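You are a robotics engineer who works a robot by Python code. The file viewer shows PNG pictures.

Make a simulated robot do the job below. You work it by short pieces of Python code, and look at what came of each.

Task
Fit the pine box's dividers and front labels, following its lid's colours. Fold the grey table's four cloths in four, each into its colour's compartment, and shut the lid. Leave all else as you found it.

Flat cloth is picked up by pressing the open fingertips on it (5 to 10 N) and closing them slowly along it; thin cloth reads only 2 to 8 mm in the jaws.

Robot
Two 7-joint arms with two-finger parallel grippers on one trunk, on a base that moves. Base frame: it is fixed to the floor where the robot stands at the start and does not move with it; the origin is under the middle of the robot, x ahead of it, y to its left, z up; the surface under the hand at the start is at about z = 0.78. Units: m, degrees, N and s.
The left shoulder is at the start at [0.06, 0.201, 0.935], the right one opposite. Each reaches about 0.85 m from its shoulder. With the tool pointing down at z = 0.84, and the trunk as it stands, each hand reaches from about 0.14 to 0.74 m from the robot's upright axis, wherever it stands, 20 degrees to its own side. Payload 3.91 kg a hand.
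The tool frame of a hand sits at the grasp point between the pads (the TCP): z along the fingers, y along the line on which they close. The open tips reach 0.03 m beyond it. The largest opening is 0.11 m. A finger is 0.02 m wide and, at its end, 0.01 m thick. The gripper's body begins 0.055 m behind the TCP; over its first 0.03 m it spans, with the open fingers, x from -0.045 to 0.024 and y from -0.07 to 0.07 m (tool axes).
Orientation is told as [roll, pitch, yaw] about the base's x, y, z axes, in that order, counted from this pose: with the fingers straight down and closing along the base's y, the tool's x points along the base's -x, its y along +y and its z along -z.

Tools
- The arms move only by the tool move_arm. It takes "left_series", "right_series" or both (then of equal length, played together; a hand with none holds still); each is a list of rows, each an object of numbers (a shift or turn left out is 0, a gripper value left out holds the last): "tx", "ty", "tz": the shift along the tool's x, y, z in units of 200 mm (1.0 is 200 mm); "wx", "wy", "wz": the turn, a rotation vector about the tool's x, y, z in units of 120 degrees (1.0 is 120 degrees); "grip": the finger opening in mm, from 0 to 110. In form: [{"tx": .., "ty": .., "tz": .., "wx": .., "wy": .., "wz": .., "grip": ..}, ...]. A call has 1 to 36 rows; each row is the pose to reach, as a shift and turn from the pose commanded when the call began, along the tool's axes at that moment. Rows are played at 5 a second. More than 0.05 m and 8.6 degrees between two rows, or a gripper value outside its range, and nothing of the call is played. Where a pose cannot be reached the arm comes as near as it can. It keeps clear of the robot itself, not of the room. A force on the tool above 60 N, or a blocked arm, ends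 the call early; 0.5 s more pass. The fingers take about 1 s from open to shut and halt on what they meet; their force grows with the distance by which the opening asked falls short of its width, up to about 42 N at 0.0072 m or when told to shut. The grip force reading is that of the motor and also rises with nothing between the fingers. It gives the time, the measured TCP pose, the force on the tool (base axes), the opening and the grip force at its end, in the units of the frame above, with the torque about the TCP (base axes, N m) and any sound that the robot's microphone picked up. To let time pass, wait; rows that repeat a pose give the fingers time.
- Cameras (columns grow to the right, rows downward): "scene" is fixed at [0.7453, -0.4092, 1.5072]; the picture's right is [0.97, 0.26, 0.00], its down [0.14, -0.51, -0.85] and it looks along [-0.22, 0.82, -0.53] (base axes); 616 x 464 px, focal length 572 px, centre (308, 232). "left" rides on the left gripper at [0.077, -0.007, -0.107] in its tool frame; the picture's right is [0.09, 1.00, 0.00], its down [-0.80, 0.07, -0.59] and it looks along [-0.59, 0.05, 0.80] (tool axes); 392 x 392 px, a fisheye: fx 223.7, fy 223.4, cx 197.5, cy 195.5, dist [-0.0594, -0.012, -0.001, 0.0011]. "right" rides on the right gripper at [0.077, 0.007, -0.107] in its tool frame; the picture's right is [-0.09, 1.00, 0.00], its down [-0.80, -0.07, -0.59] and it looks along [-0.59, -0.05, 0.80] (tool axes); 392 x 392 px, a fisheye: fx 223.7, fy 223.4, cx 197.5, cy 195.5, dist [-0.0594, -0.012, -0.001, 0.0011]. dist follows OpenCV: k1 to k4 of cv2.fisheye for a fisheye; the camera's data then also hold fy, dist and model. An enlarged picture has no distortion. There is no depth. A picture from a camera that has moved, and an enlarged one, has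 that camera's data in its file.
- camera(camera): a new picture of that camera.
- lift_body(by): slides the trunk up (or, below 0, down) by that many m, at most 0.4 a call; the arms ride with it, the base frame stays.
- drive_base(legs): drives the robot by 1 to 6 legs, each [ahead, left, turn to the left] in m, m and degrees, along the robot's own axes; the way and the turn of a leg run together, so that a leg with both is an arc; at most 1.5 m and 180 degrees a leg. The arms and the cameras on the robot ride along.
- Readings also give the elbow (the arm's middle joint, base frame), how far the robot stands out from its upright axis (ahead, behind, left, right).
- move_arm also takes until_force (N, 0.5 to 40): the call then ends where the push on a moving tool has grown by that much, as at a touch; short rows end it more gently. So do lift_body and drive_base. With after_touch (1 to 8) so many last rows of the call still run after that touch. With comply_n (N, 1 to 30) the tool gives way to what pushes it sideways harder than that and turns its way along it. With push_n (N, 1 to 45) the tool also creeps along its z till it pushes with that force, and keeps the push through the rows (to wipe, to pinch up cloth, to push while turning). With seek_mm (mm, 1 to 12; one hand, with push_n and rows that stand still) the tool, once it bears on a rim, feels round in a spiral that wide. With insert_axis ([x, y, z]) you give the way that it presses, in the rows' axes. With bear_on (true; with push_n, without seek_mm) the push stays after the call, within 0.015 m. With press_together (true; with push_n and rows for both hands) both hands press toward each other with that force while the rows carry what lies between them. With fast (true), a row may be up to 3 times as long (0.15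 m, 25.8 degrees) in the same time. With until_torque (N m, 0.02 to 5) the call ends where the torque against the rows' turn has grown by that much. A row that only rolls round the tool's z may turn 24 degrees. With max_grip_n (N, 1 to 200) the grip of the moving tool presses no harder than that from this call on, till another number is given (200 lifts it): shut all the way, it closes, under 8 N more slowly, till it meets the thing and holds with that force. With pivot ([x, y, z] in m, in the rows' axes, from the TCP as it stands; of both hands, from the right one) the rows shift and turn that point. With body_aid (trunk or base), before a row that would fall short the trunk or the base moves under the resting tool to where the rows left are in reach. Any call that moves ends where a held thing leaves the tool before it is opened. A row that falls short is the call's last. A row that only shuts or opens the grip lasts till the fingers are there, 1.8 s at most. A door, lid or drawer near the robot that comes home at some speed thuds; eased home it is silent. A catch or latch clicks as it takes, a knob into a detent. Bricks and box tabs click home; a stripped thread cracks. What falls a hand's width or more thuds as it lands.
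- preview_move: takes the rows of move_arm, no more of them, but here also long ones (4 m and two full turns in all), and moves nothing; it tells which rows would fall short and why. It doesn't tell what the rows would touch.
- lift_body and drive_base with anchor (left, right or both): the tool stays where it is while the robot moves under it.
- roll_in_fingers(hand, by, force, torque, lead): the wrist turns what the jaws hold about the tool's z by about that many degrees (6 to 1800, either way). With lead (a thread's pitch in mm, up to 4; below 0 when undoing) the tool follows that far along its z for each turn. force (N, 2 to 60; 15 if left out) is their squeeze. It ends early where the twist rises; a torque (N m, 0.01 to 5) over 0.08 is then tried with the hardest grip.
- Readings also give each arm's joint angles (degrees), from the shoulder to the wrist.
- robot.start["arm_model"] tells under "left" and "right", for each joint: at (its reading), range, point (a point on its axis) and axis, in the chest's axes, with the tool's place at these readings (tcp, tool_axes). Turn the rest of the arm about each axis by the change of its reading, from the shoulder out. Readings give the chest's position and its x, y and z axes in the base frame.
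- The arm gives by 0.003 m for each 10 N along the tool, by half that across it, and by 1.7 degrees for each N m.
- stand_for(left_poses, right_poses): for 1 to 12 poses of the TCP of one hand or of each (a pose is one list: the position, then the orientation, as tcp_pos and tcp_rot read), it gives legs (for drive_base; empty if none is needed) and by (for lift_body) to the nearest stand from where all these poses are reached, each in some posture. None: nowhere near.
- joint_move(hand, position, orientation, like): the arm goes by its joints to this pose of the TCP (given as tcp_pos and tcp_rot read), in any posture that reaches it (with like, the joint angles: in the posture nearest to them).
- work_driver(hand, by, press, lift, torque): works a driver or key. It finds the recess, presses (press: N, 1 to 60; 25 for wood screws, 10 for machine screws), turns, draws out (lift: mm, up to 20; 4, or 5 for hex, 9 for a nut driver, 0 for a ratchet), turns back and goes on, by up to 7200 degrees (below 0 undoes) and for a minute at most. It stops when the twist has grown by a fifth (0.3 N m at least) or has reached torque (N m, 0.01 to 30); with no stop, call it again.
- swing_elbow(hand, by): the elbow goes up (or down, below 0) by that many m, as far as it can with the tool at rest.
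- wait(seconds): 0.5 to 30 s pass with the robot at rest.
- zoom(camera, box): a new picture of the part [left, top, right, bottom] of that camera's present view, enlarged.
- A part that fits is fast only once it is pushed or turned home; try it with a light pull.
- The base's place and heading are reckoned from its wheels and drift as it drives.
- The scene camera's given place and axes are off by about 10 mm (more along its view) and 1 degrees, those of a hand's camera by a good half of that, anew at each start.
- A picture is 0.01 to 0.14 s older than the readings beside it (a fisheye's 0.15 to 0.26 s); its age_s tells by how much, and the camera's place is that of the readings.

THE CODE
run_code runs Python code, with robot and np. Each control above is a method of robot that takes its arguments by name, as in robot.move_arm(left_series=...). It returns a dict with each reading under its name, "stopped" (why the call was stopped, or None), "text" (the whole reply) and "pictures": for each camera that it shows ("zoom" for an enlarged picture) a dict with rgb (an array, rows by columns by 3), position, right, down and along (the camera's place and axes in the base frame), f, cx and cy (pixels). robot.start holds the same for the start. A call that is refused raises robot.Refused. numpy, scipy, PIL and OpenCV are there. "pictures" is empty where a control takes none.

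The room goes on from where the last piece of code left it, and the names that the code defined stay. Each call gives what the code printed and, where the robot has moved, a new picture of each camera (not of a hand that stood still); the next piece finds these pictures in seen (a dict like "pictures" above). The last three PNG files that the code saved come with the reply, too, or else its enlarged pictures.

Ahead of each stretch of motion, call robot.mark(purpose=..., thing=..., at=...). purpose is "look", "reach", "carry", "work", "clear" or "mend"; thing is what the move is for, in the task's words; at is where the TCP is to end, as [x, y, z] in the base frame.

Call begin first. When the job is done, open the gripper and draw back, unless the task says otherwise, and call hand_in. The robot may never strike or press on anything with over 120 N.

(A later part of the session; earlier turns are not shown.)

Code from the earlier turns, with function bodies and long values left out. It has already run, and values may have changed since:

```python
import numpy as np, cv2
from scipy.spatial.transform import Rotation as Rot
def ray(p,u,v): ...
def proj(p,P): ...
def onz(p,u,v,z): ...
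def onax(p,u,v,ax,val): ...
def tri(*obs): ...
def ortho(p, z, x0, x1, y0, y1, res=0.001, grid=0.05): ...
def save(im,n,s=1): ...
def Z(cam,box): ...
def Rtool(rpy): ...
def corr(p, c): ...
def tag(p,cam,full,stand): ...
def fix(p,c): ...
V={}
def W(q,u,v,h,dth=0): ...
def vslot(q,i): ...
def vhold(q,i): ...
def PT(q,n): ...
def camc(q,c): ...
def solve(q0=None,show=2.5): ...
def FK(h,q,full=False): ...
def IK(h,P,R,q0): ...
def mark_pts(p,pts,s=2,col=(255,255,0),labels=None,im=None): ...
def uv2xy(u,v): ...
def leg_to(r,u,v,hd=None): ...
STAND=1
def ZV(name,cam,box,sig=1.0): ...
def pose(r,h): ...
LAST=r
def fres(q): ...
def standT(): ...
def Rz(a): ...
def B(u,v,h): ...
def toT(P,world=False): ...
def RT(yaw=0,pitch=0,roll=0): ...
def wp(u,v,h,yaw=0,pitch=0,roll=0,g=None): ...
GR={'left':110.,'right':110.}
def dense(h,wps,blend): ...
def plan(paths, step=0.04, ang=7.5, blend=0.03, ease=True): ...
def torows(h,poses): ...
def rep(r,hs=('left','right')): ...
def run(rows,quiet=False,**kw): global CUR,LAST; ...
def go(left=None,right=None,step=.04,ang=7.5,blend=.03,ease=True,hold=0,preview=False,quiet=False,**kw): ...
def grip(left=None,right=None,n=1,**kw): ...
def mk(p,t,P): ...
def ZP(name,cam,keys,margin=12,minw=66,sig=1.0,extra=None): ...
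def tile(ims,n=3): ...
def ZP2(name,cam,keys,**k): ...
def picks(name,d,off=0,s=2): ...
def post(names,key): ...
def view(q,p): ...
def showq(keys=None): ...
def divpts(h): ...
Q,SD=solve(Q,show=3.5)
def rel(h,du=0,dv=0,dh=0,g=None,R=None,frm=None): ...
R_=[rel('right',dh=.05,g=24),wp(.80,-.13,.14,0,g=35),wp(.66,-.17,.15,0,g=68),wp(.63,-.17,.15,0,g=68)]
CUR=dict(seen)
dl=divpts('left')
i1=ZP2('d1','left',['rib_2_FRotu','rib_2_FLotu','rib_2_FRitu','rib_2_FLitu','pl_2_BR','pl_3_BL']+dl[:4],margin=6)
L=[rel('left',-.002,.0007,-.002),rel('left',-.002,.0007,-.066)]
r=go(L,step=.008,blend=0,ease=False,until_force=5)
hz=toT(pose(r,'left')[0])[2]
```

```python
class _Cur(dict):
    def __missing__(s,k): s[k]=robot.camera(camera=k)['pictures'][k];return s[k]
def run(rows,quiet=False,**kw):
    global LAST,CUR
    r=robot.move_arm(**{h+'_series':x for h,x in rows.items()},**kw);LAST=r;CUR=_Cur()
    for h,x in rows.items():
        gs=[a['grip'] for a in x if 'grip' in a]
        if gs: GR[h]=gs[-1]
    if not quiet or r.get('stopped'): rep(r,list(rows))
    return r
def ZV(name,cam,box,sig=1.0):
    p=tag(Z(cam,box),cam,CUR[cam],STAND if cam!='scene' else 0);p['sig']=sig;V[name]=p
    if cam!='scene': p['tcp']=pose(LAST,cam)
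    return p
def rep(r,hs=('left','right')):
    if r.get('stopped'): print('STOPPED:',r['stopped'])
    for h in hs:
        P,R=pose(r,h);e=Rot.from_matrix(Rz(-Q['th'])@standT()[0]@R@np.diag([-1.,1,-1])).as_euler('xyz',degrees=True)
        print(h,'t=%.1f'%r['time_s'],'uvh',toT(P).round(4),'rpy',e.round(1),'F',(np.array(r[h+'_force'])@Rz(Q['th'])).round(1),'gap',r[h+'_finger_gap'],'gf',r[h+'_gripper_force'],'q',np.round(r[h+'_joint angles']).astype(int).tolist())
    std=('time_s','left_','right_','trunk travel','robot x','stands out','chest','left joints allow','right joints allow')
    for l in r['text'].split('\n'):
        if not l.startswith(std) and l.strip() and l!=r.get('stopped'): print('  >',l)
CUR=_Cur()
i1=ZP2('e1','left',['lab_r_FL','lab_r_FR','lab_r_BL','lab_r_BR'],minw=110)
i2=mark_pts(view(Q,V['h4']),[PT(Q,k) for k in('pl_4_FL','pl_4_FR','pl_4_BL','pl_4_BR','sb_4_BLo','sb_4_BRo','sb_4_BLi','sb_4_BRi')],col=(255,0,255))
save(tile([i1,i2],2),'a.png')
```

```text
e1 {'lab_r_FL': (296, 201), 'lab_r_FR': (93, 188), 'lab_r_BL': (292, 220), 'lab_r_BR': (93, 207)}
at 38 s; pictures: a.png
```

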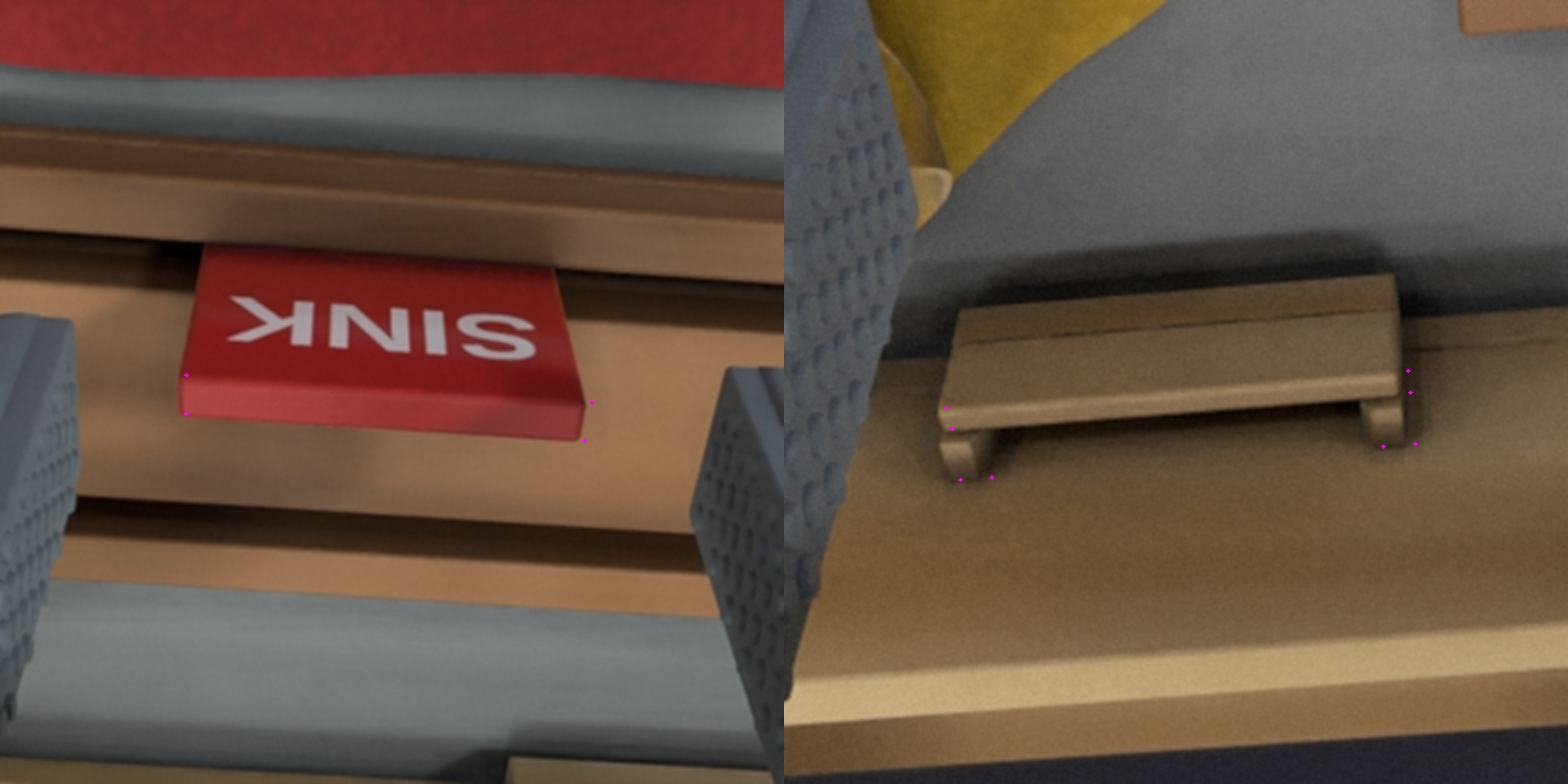

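```python
picks('e1',dict(lab_r_FR=(180,377),lab_r_BR=(181,415),lab_r_FL=(586,403),lab_r_BL=(581,441)));post(['e1'],'l5')
picks('h4',dict(pl_4_FR=(938,410),pl_4_BR=(942,433),pl_4_FL=(1399,372),pl_4_BL=(1400,395),sb_4_BRo=(948,480),sb_4_BLo=(1405,446)),784);post(['h4'],'r4')
Q,SD=solve(Q,show=4);showq(['th','zt','uF','D','vL','pitch','u','v','l','h']);print([round(vhold(Q,i),4) for i in(1,2,3,4)])
OFF=.0072
L=[wp(Q['ul']-OFF,Q['vr']-.0003,.063,0,g=60)]
mk('reach','red SINK label',L[-1][0]);go(L,step=.025)
r=grip(left=0,max_grip_n=16)
i1=ZP2('e2','left',['lab_r_FL','lab_r_FR','lab_r_BL','lab_r_BR'],minw=120);save(i1,'a.png')
```

```text
rms 0.9301368927073357
('b2', 'box_FiLiu', array([-4.7,  0.6]))
th=0.2800(1.1) zt=0.7780(0.9) uF=0.7417(0.4) D=0.1805(0.3) vL=0.3813(0.9) pitch=0.1661(0.2) hp=0.0037(0.1) hg=0.0071(0.1) hw=0.0618(0.1) hz=0.0289(0.3) hz2=0.0311(0.4) hs=0.0043(0.1) hb=0.0050(10.0) thr=0.0005(0.9) ul=0.6303(0.6) lt=0.0054(0.1) lw=0.0494(0.1) lz=0.0530(0.3) ud=0.6741(0.7) vy=0.3234(0.9) vb=0.1936(0.9) vr=0.0636(0.8) vg=-0.0661(0.8) vd1=0.3184(0.9) vd2=0.1285(0.9) vd3=-0.0611(0.8) uly=-0.0001(0.5) ulb=-0.0001(0.5) ulr=0.0001(0.5) ulg=0.0001(0.5) ud1=-0.0003(0.6) ud2=0.0000(0.6) ud3=0.0002(0.6) left0=-0.0028(0.3) left1=-0.0028(0.5) left2=-0.0060(0.9) left3=0.0022(1.7) left4=-0.0025(1.6) left5=0.0079(1.3)
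[np.float64(0.2937), np.float64(0.128), np.float64(-0.0377), np.float64(-0.2035)]
left t=38.7 uvh [0.623  0.0636 0.0629] rpy [ 0.1  0.2 -0. ] F [-0.1  0.2  0. ] gap 0.0595 gf 0.0 q [-31, 60, -13, 98, -14, 32, 36]
left t=40.1 uvh [0.6235 0.0628 0.0628] rpy [ 0.2  0.3 -0. ] F [-0.2  0.3  0.7] gap 0.0493 gf 16.2 q [-31, 60, -13, 98, -13, 32, 36]
e2 {'lab_r_FL': (308, 192), 'lab_r_FR': (80, 178), 'lab_r_BL': (303, 212), 'lab_r_BR': (80, 198)}
at 40 s; pictures: scene, left, a.png
```

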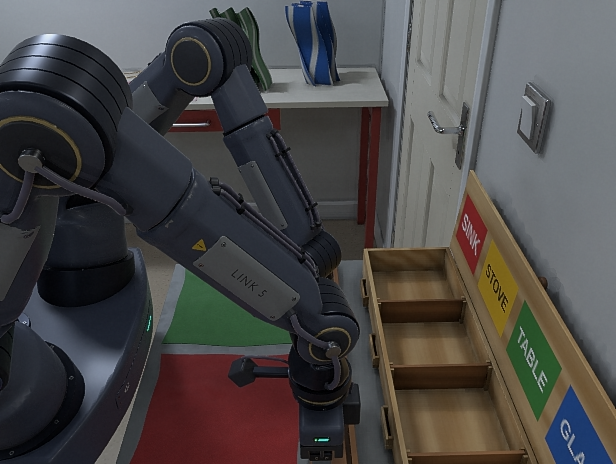

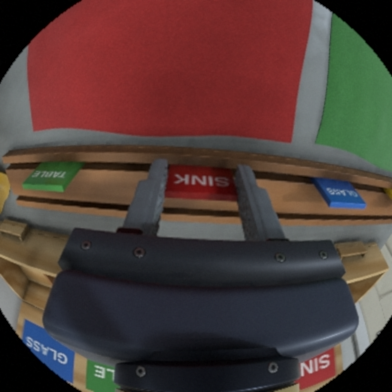

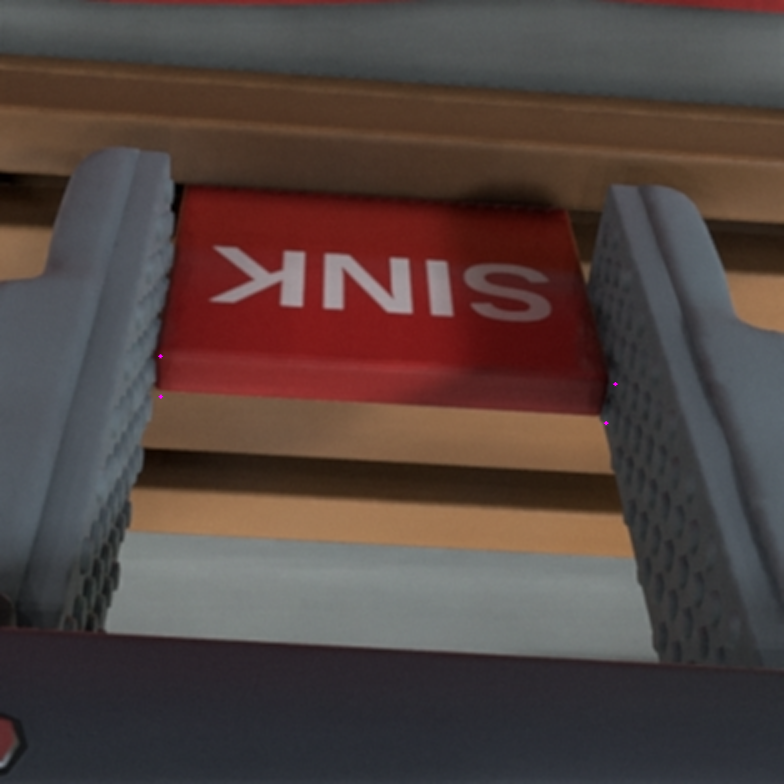

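```python
uh=Q['uF']-Q['hg']/2
L=[rel('left',dh=.03),wp(.69,.10,.115,0),wp(.705,vhold(Q,1),.10,0),wp(uh-OFF-.001,vhold(Q,1),.093,0)]
R_=[rel('right'),wp(.628,-.16,.148,0,g=66),wp(Q['ul']-OFF,Q['vg'],.115,0,g=66),wp(Q['ul']-OFF,Q['vg'],.10,0,g=66)]
mk('carry','red SINK label',L[-1][0]);r=go(L,R_,blend=.015)
def labpts(h,off=OFF,top=.010):
    P,R=pose(LAST,h)
    return [P+R@[-off+x*.0027,y*.0247,z] for z in(top,top+.047) for y in(1,-1) for x in(1,-1)]
def holdkeys(i): return ['%s_%d_%s'%(a,i,b) for a,b in(('pl','FL'),('pl','BL'),('pl','FR'),('pl','BR'),('sb','BLo'),('sb','BRo'))]
i1=ZP2('f1','left',holdkeys(1)+labpts('left'),minw=100)
i2=ZP2('f2','right',['lab_g_FL','lab_g_FR','lab_g_BL','lab_g_BR'],minw=110)
i3=ZP2('f3','scene',holdkeys(1)+labpts('left'),minw=77)
save(tile([i1,i2],2),'a.png');save(i3,'b.png')
```

```text
left t=43.2 uvh [0.73   0.2936 0.0924] rpy [-0.3 -0.2  0.1] F [-0.2  0.4 -0.2] gap 0.0493 gf 15.5 q [0, 52, -12, 82, -15, 45, 4]
right t=43.2 uvh [ 0.6233 -0.0654  0.0999] rpy [-0.1  0.1  0.1] F [ 0.2 -0.2  0. ] gap 0.0668 gf 0.1 q [-23, 49, -14, 105, -17, 33, 28]
f1 {'pl_1_FL': (329, 124), 'pl_1_BL': (326, 138), 'pl_1_FR': (60, 104), 'pl_1_BR': (60, 118), 'sb_1_BLo': (322, 170), 'sb_1_BRo': (59, 151)}
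f2 {'lab_g_FL': (298, 186), 'lab_g_FR': (96, 202), 'lab_g_BL': (298, 205), 'lab_g_BR': (100, 221)}
f3 {'pl_1_FL': (282, 234), 'pl_1_BL': (293, 234), 'pl_1_FR': (301, 348), 'pl_1_BR': (312, 348), 'sb_1_BLo': (314, 228), 'sb_1_BRo': (334, 342)}
at 43 s; pictures: scene, right, left, a.png, b.png
```

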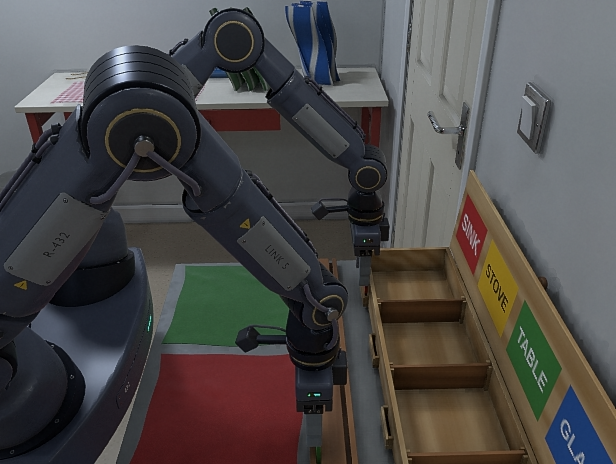

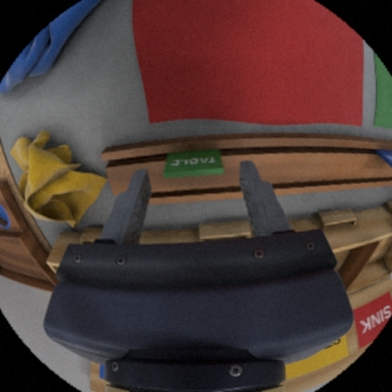

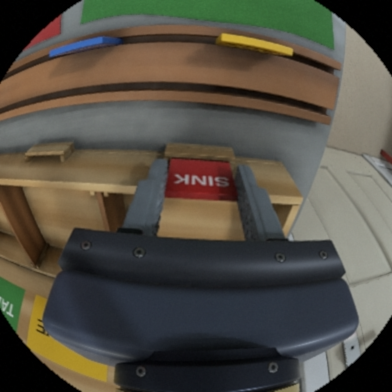

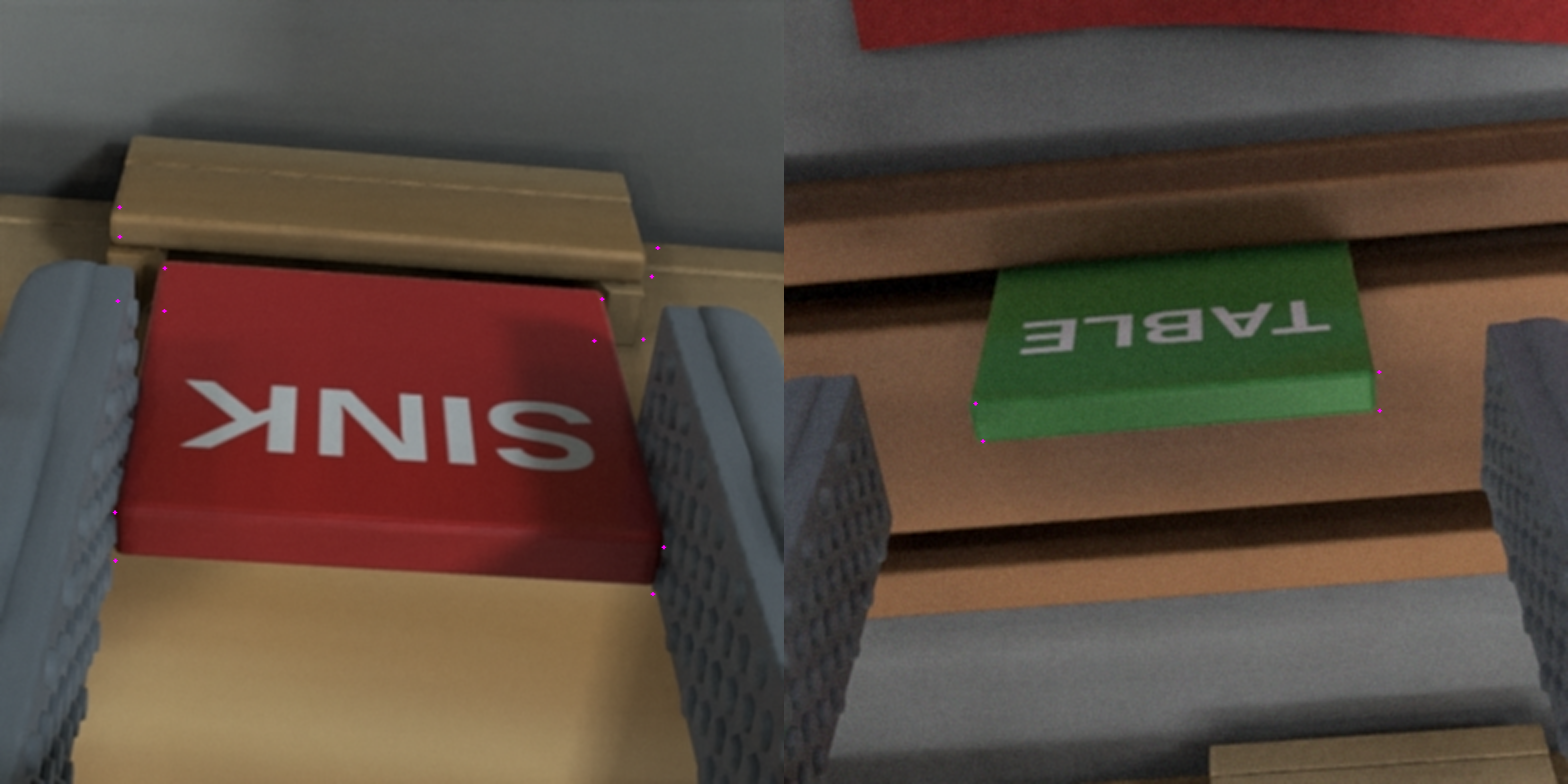

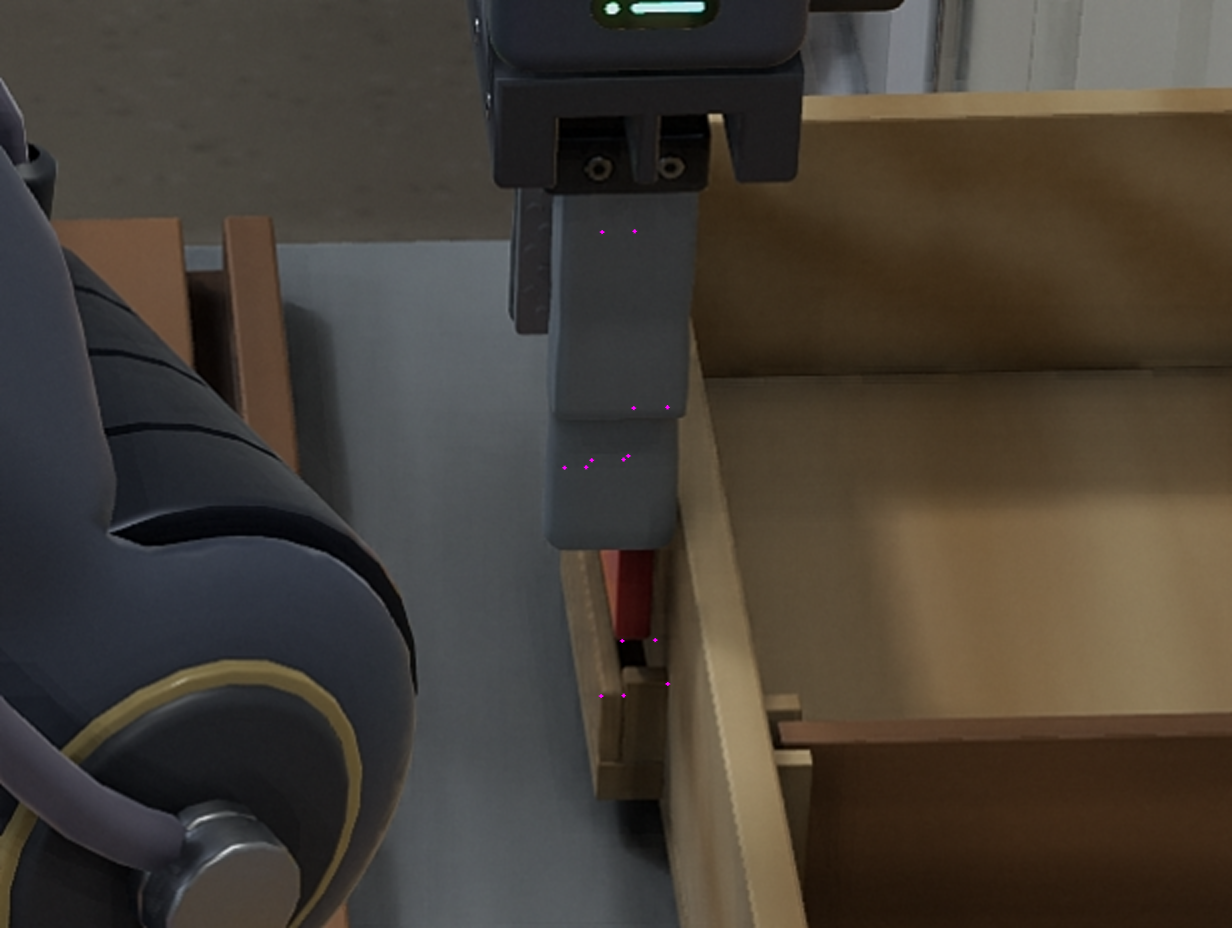

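```python
L=[rel('left',.0015,-.0012,-.002),rel('left',.0015,-.0012,-.027)]
mk('carry','red SINK label',L[-1][0]);r=go(L,step=.005,blend=0,ease=False,until_force=4)
i3=ZP2('f4','scene',holdkeys(1),minw=77);save(i3,'b.png')
```

```text
STOPPED: stopped in row 3 (left hand): the force on the tool changed by as much as was asked; the commanded pose now lies on the row's line, as far along as the tool got
left t=44.3 uvh [0.7307 0.2927 0.0879] rpy [-0.3 -0.2  0.1] F [0.1 0.3 0.2] gap 0.0493 gf 15.8 q [0, 53, -12, 82, -15, 44, 4]
f4 {'pl_1_FL': (282, 178), 'pl_1_BL': (293, 178), 'pl_1_FR': (301, 292), 'pl_1_BR': (312, 292), 'sb_1_BLo': (314, 172), 'sb_1_BRo': (334, 286)}
at 44 s; pictures: scene, left, b.png
```

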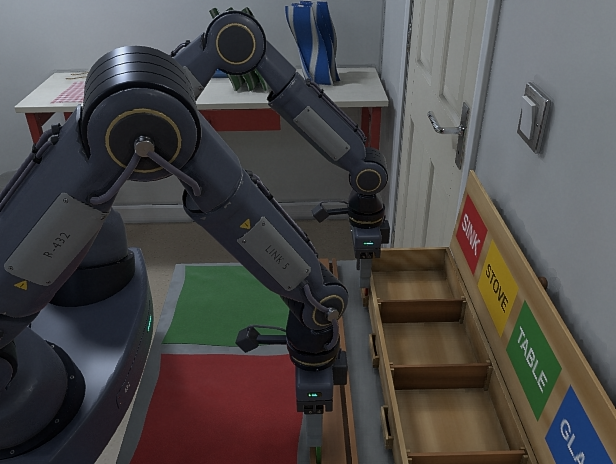

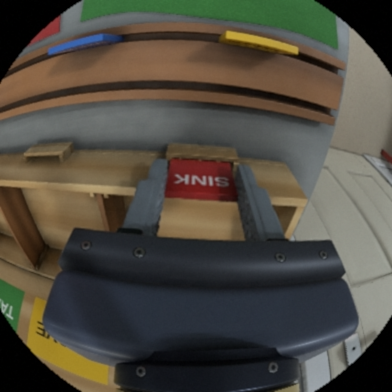

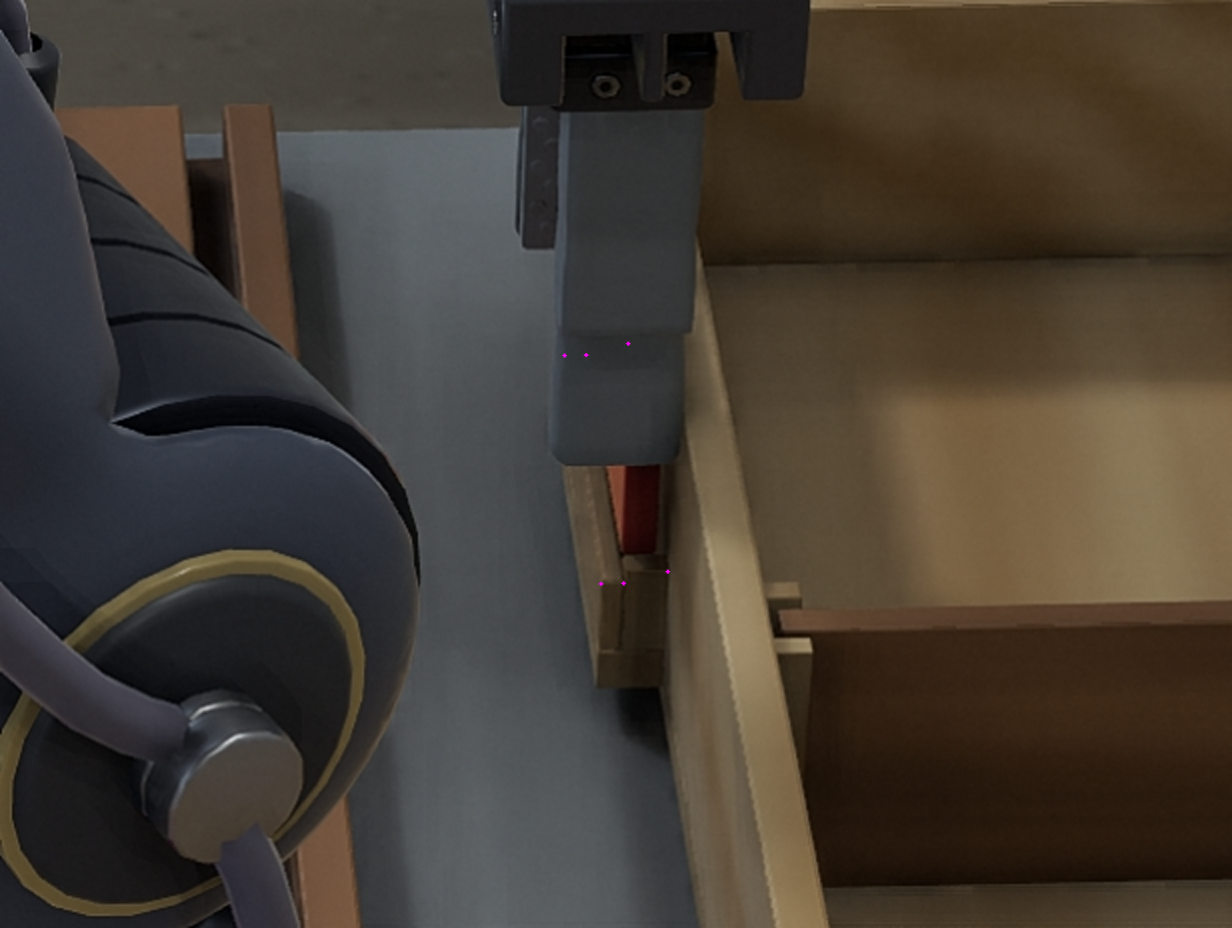

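```python
ZV('f5','left',[160,135,245,185]);ZV('f6','left',[145,130,195,180]);ZV('f7','left',[205,135,255,185])
save(tile([cv2.resize(V[k]['rgb'],None,fx=1.5,fy=1.5,interpolation=cv2.INTER_CUBIC) for k in('f5','f6','f7')]),'a.png')
```

```text
at 44 s; pictures: a.png
```

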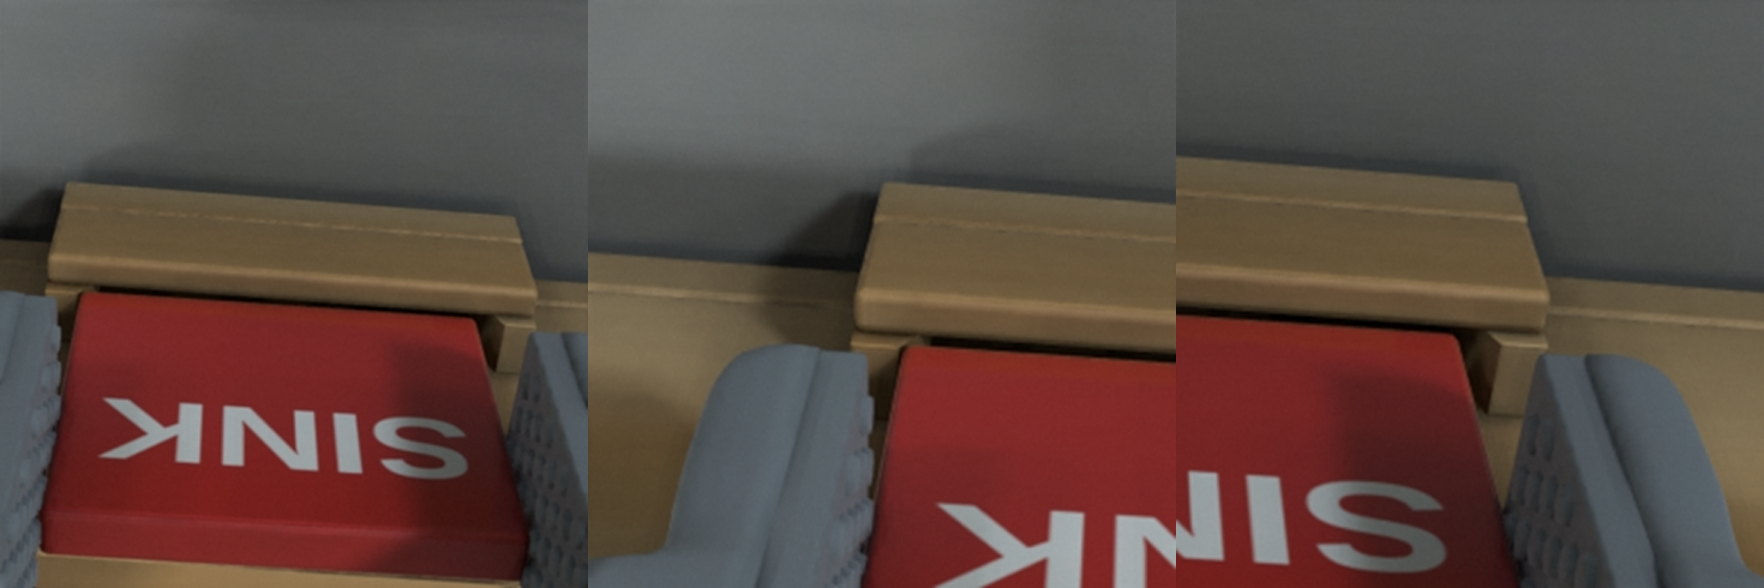

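```python
L=[rel('left',.0008,.0016,.0005),rel('left',.0008,.0016,-.023)]
mk('carry','red SINK label',L[-1][0])
rows=torows('left',[rel('left',.0009,.0016,.0005)]+[rel('left',.0009,.0016,-d) for d in(.002,.006,.011,.016,.020,.023)])
r=run({'left':rows},until_force=4)
i3=ZP2('f4','scene',holdkeys(1),minw=77);save(i3,'b.png')
```

```text
STOPPED: stopped in row 3 (left hand): the force on the tool changed by as much as was asked; the commanded pose now lies on the row's line, as far along as the tool got
left t=45.5 uvh [0.7308 0.2941 0.0877] rpy [-0.3  0.   0.1] F [-2.4  0.7 -0.3] gap 0.0493 gf 15.8 q [0, 53, -12, 81, -15, 45, 4]
f4 {'pl_1_FL': (282, 178), 'pl_1_BL': (293, 178), 'pl_1_FR': (301, 292), 'pl_1_BR': (312, 292), 'sb_1_BLo': (314, 172), 'sb_1_BRo': (334, 286)}
at 45 s; pictures: scene, b.png
```

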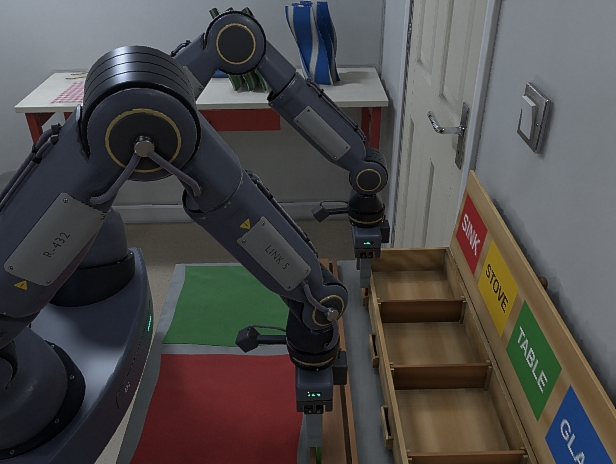

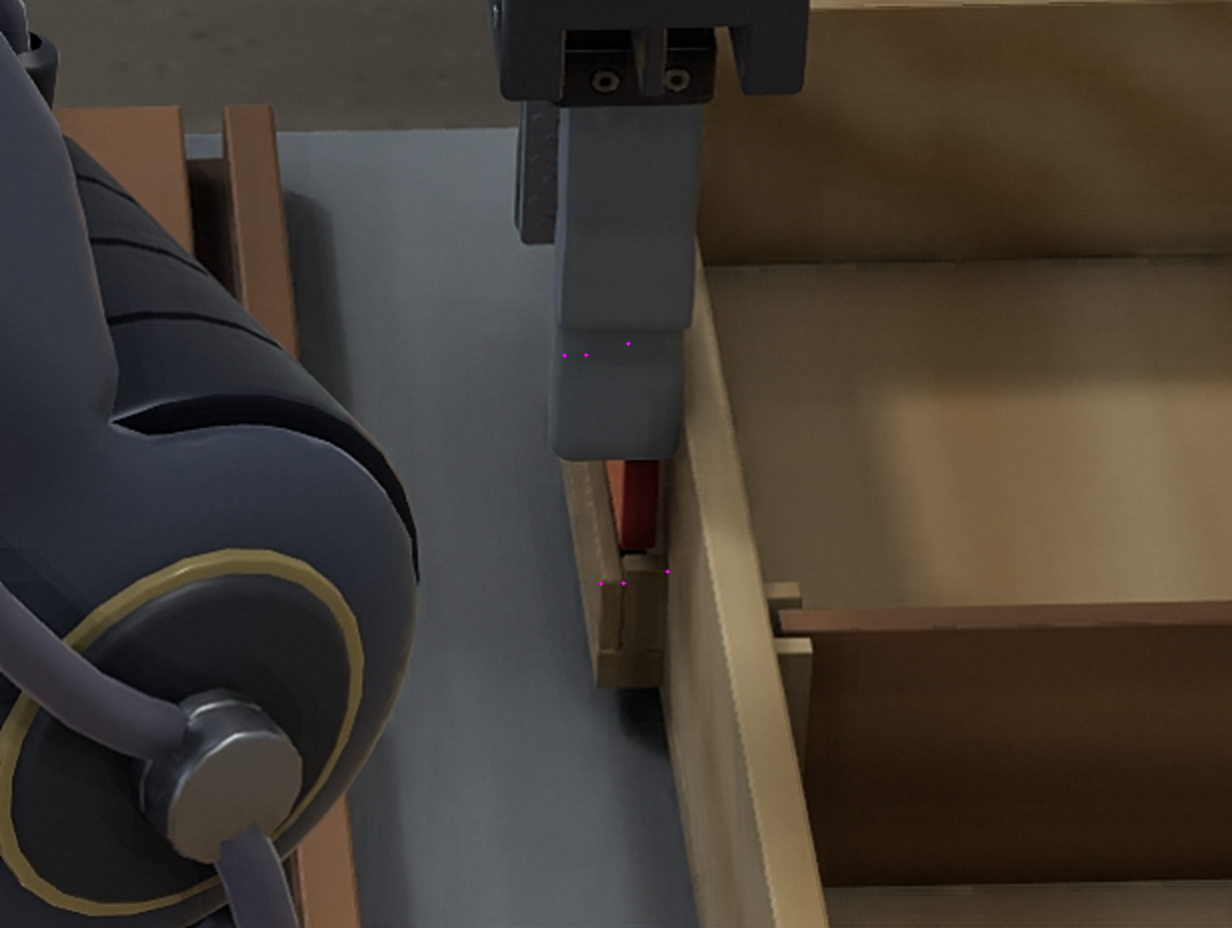

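```python
Rp=RT(0,-2.5)
rows=torows('left',[rel('left',-.0017,0,.0002,R=Rp)]+[rel('left',-.0017,0,-d,R=Rp) for d in(.002,.006,.011,.016,.020,.023)])
r=run({'left':rows},until_force=5)
i3=ZP2('f4','scene',holdkeys(1),minw=77);save(i3[200:800,400:900],'b.png')
```

```text
STOPPED: stopped in row 4 (left hand): the force on the tool changed by as much as was asked; the commanded pose now lies on the row's line, as far along as the tool got
left t=46.7 uvh [0.7298 0.2945 0.0867] rpy [ 0.1 -2.4  0.1] F [-0.  -0.1 -0.3] gap 0.0493 gf 15.6 q [-1, 52, -12, 84, -16, 41, 5]
f4 {'pl_1_FL': (282, 178), 'pl_1_BL': (293, 178), 'pl_1_FR': (301, 292), 'pl_1_BR': (312, 292), 'sb_1_BLo': (314, 172), 'sb_1_BRo': (334, 286)}
at 47 s; pictures: scene, b.png
```

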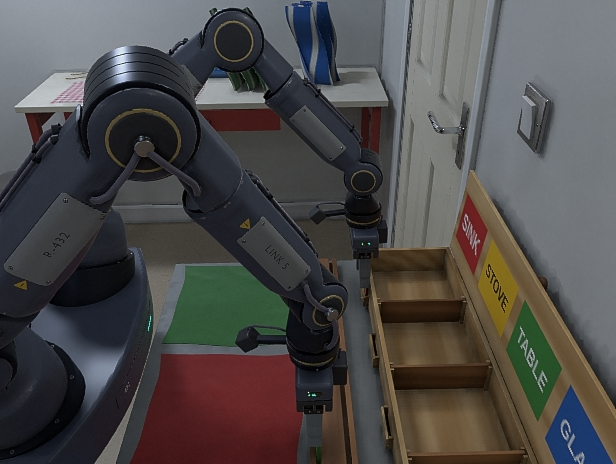

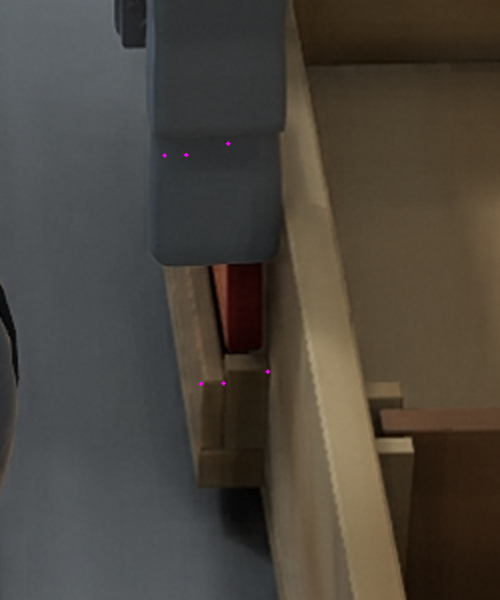

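```python
ZV('f5','left',[160,135,245,185]);ZV('f6','left',[145,130,195,180]);ZV('f7','left',[205,135,255,185])
save(tile([cv2.resize(V[k]['rgb'],None,fx=1.5,fy=1.5,interpolation=cv2.INTER_CUBIC) for k in('f5','f6','f7')]),'a.png')
print(LAST['text'])
```

```text
time_s: 46.7
left_tcp_pos: [0.62, 0.4847, 0.8647]
left_tcp_rot: [0.1, -2.4, 16.1]
left_force: [0.0, -0.1, -0.3]
left_wrist_torque: [0.0, 0.05, 0.01]
left_finger_gap: 0.0493
left_gripper_force: 15.6
left_joint angles: [-0.7, 52.2, -12.2, 83.8, -15.6, 40.8, 4.7]
left_elbow: [0.4, 0.437, 1.298]
right_tcp_pos: [0.6171, 0.1094, 0.8779]
right_tcp_rot: [-0.1, 0.1, 16.1]
right_force: [0.0, 0.0, 0.1]
right_wrist_torque: [-0.01, 0.0, 0.0]
right_finger_gap: 0.0668
right_gripper_force: 0.1
right_joint angles: [-23.1, 48.7, -14.1, 105.3, -16.9, 32.7, 27.8]
right_elbow: [0.493, -0.008, 1.347]
left joints allow a turn about the tool's z of: [200.0, -210.0]
trunk travel left (down, up): [-0.547, 0.043]
robot x, y, heading: [0.1648, 0.0899, 15.8]
stands out: [0.59, 0.29, 0.33, 0.29]
chest position: [0.1626, 0.0893, 1.1027]
chest axes: [[0.9612, 0.2759, -0.0024], [-0.2759, 0.9612, -0.0004], [0.0022, 0.0011, 1.0]]
stopped in row 4 (left hand): the force on the tool changed by as much as was asked; the commanded pose now lies on the row's line, as far along as the tool got
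at 47 s; pictures: a.png
```

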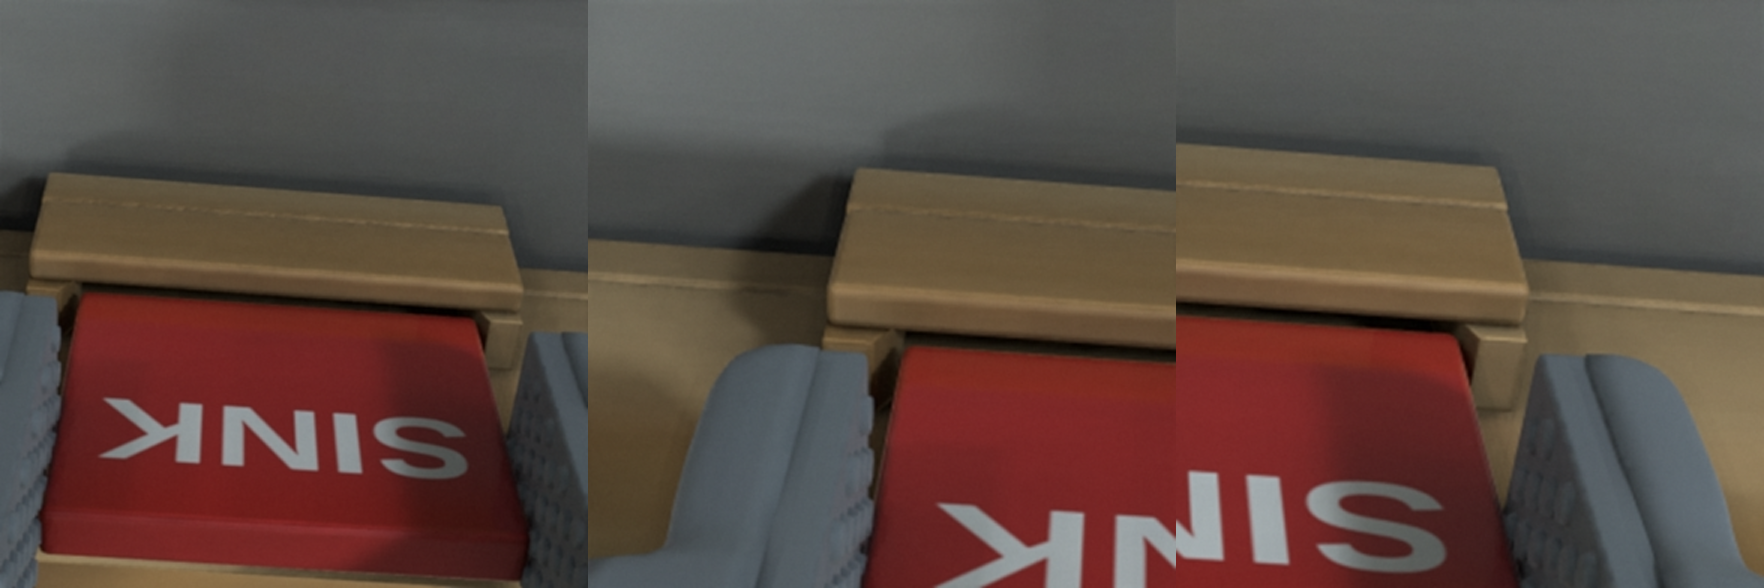

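```python
Rp=RT(0,-3.4)
rows=torows('left',[rel('left',-.001,-.0002,0,R=Rp)]+[rel('left',-.001,-.0002,-d,R=Rp) for d in(.002,.005,.009,.013)])
r=run({'left':rows},until_force=8)
i3=ZP2('f4','scene',holdkeys(1),minw=77);save(i3[200:800,400:900],'b.png')
```

```text
left t=48.1 uvh [0.7291 0.2937 0.0738] rpy [ 0.1 -3.5  0.1] F [-0.1  0.1  0.1] gap 0.0493 gf 15.8 q [0, 53, -12, 85, -16, 38, 5]
f4 {'pl_1_FL': (282, 178), 'pl_1_BL': (293, 178), 'pl_1_FR': (301, 292), 'pl_1_BR': (312, 292), 'sb_1_BLo': (314, 172), 'sb_1_BRo': (334, 286)}
at 48 s; pictures: scene, left, b.png
```

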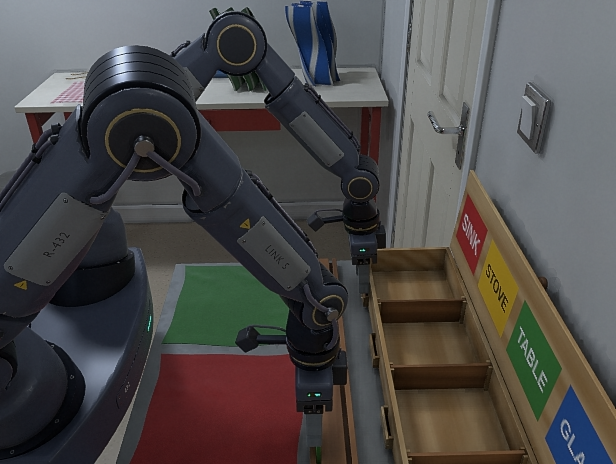

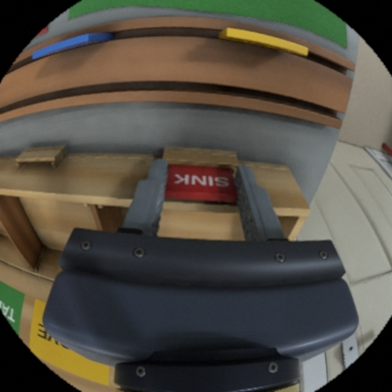

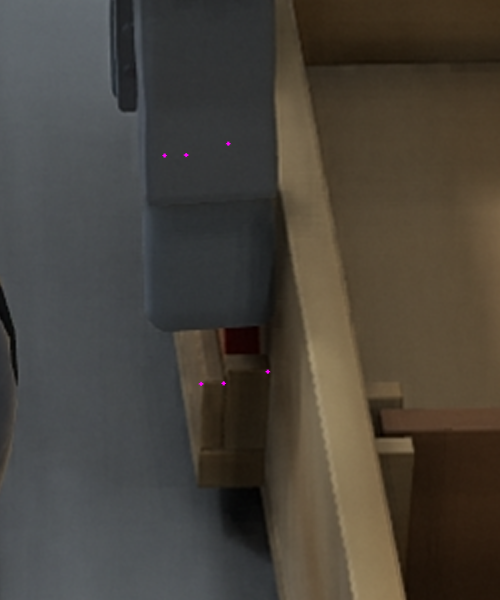

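```python
rows=torows('left',[rel('left',0,0,-d) for d in(.003,.006)])
r=run({'left':rows},until_force=4)
mk('clear','red SINK label',rel('left',du=-.02,dh=.04)[0]);grip(left=62,quiet=True)
UL=.6213
L=[rel('left',du=-.012,dh=.03,g=64),wp(UL+.01,Q['vy'],.105,0,g=64),wp(UL,Q['vy'],.09,0,g=62),wp(UL,Q['vy'],.063,0,g=60)]
R_=[rel('right'),wp(UL,Q['vg']-.0005,.098,0,g=64),wp(UL,Q['vg']-.0005,.09,0,g=62),wp(UL,Q['vg']-.0005,.063,0,g=60)]
mk('reach','yellow STOVE and green TABLE labels',L[-1][0]);r=go(L,R_,blend=.012,step=.035)
i1=ZP2('g1','left',['lab_y_FL','lab_y_FR','lab_y_BL','lab_y_BR'],minw=120)
i2=ZP2('g2','right',['lab_g_FL','lab_g_FR','lab_g_BL','lab_g_BR'],minw=120)
i3=ZP2('g3','scene',holdkeys(1)+['lab_y_FR','lab_y_BR'],minw=77)
save(tile([i1,i2],2),'a.png');save(i3,'b.png')
```

```text
STOPPED: stopped in row 2 (left hand): the force on the tool changed by as much as was asked; the commanded pose now lies on the row's line, as far along as the tool got
left t=49.2 uvh [0.7291 0.2944 0.0716] rpy [ 0.1 -3.5  0.1] F [0.1 0.1 0.2] gap 0.0493 gf 15.4 q [0, 54, -12, 85, -16, 37, 5]
left t=51.7 uvh [0.6209 0.3239 0.0616] rpy [-0.1 -0.4  0.1] F [-0.5  0.1 -0.4] gap 0.0602 gf 0.2 q [2, 45, -16, 106, -19, 26, 4]
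right t=51.7 uvh [ 0.6206 -0.0664  0.0629] rpy [-0.1 -0.2  0.2] F [-0.1 -0.3 -0.3] gap 0.0605 gf 0.0 q [-22, 54, -15, 105, -17, 27, 28]
g1 {'lab_y_FL': (308, 191), 'lab_y_FR': (81, 177), 'lab_y_BL': (304, 210), 'lab_y_BR': (81, 196)}
g2 {'lab_g_FL': (307, 176), 'lab_g_FR': (86, 191), 'lab_g_BL': (306, 195), 'lab_g_BR': (90, 210)}
g3 {'pl_1_FL': (425, 181), 'pl_1_BL': (435, 181), 'pl_1_FR': (442, 288), 'pl_1_BR': (452, 288), 'sb_1_BLo': (454, 176), 'sb_1_BRo': (473, 282), 'lab_y_FR': (144, 177), 'lab_y_BR': (159, 176)}
at 52 s; pictures: scene, right, left, a.png, b.png
```

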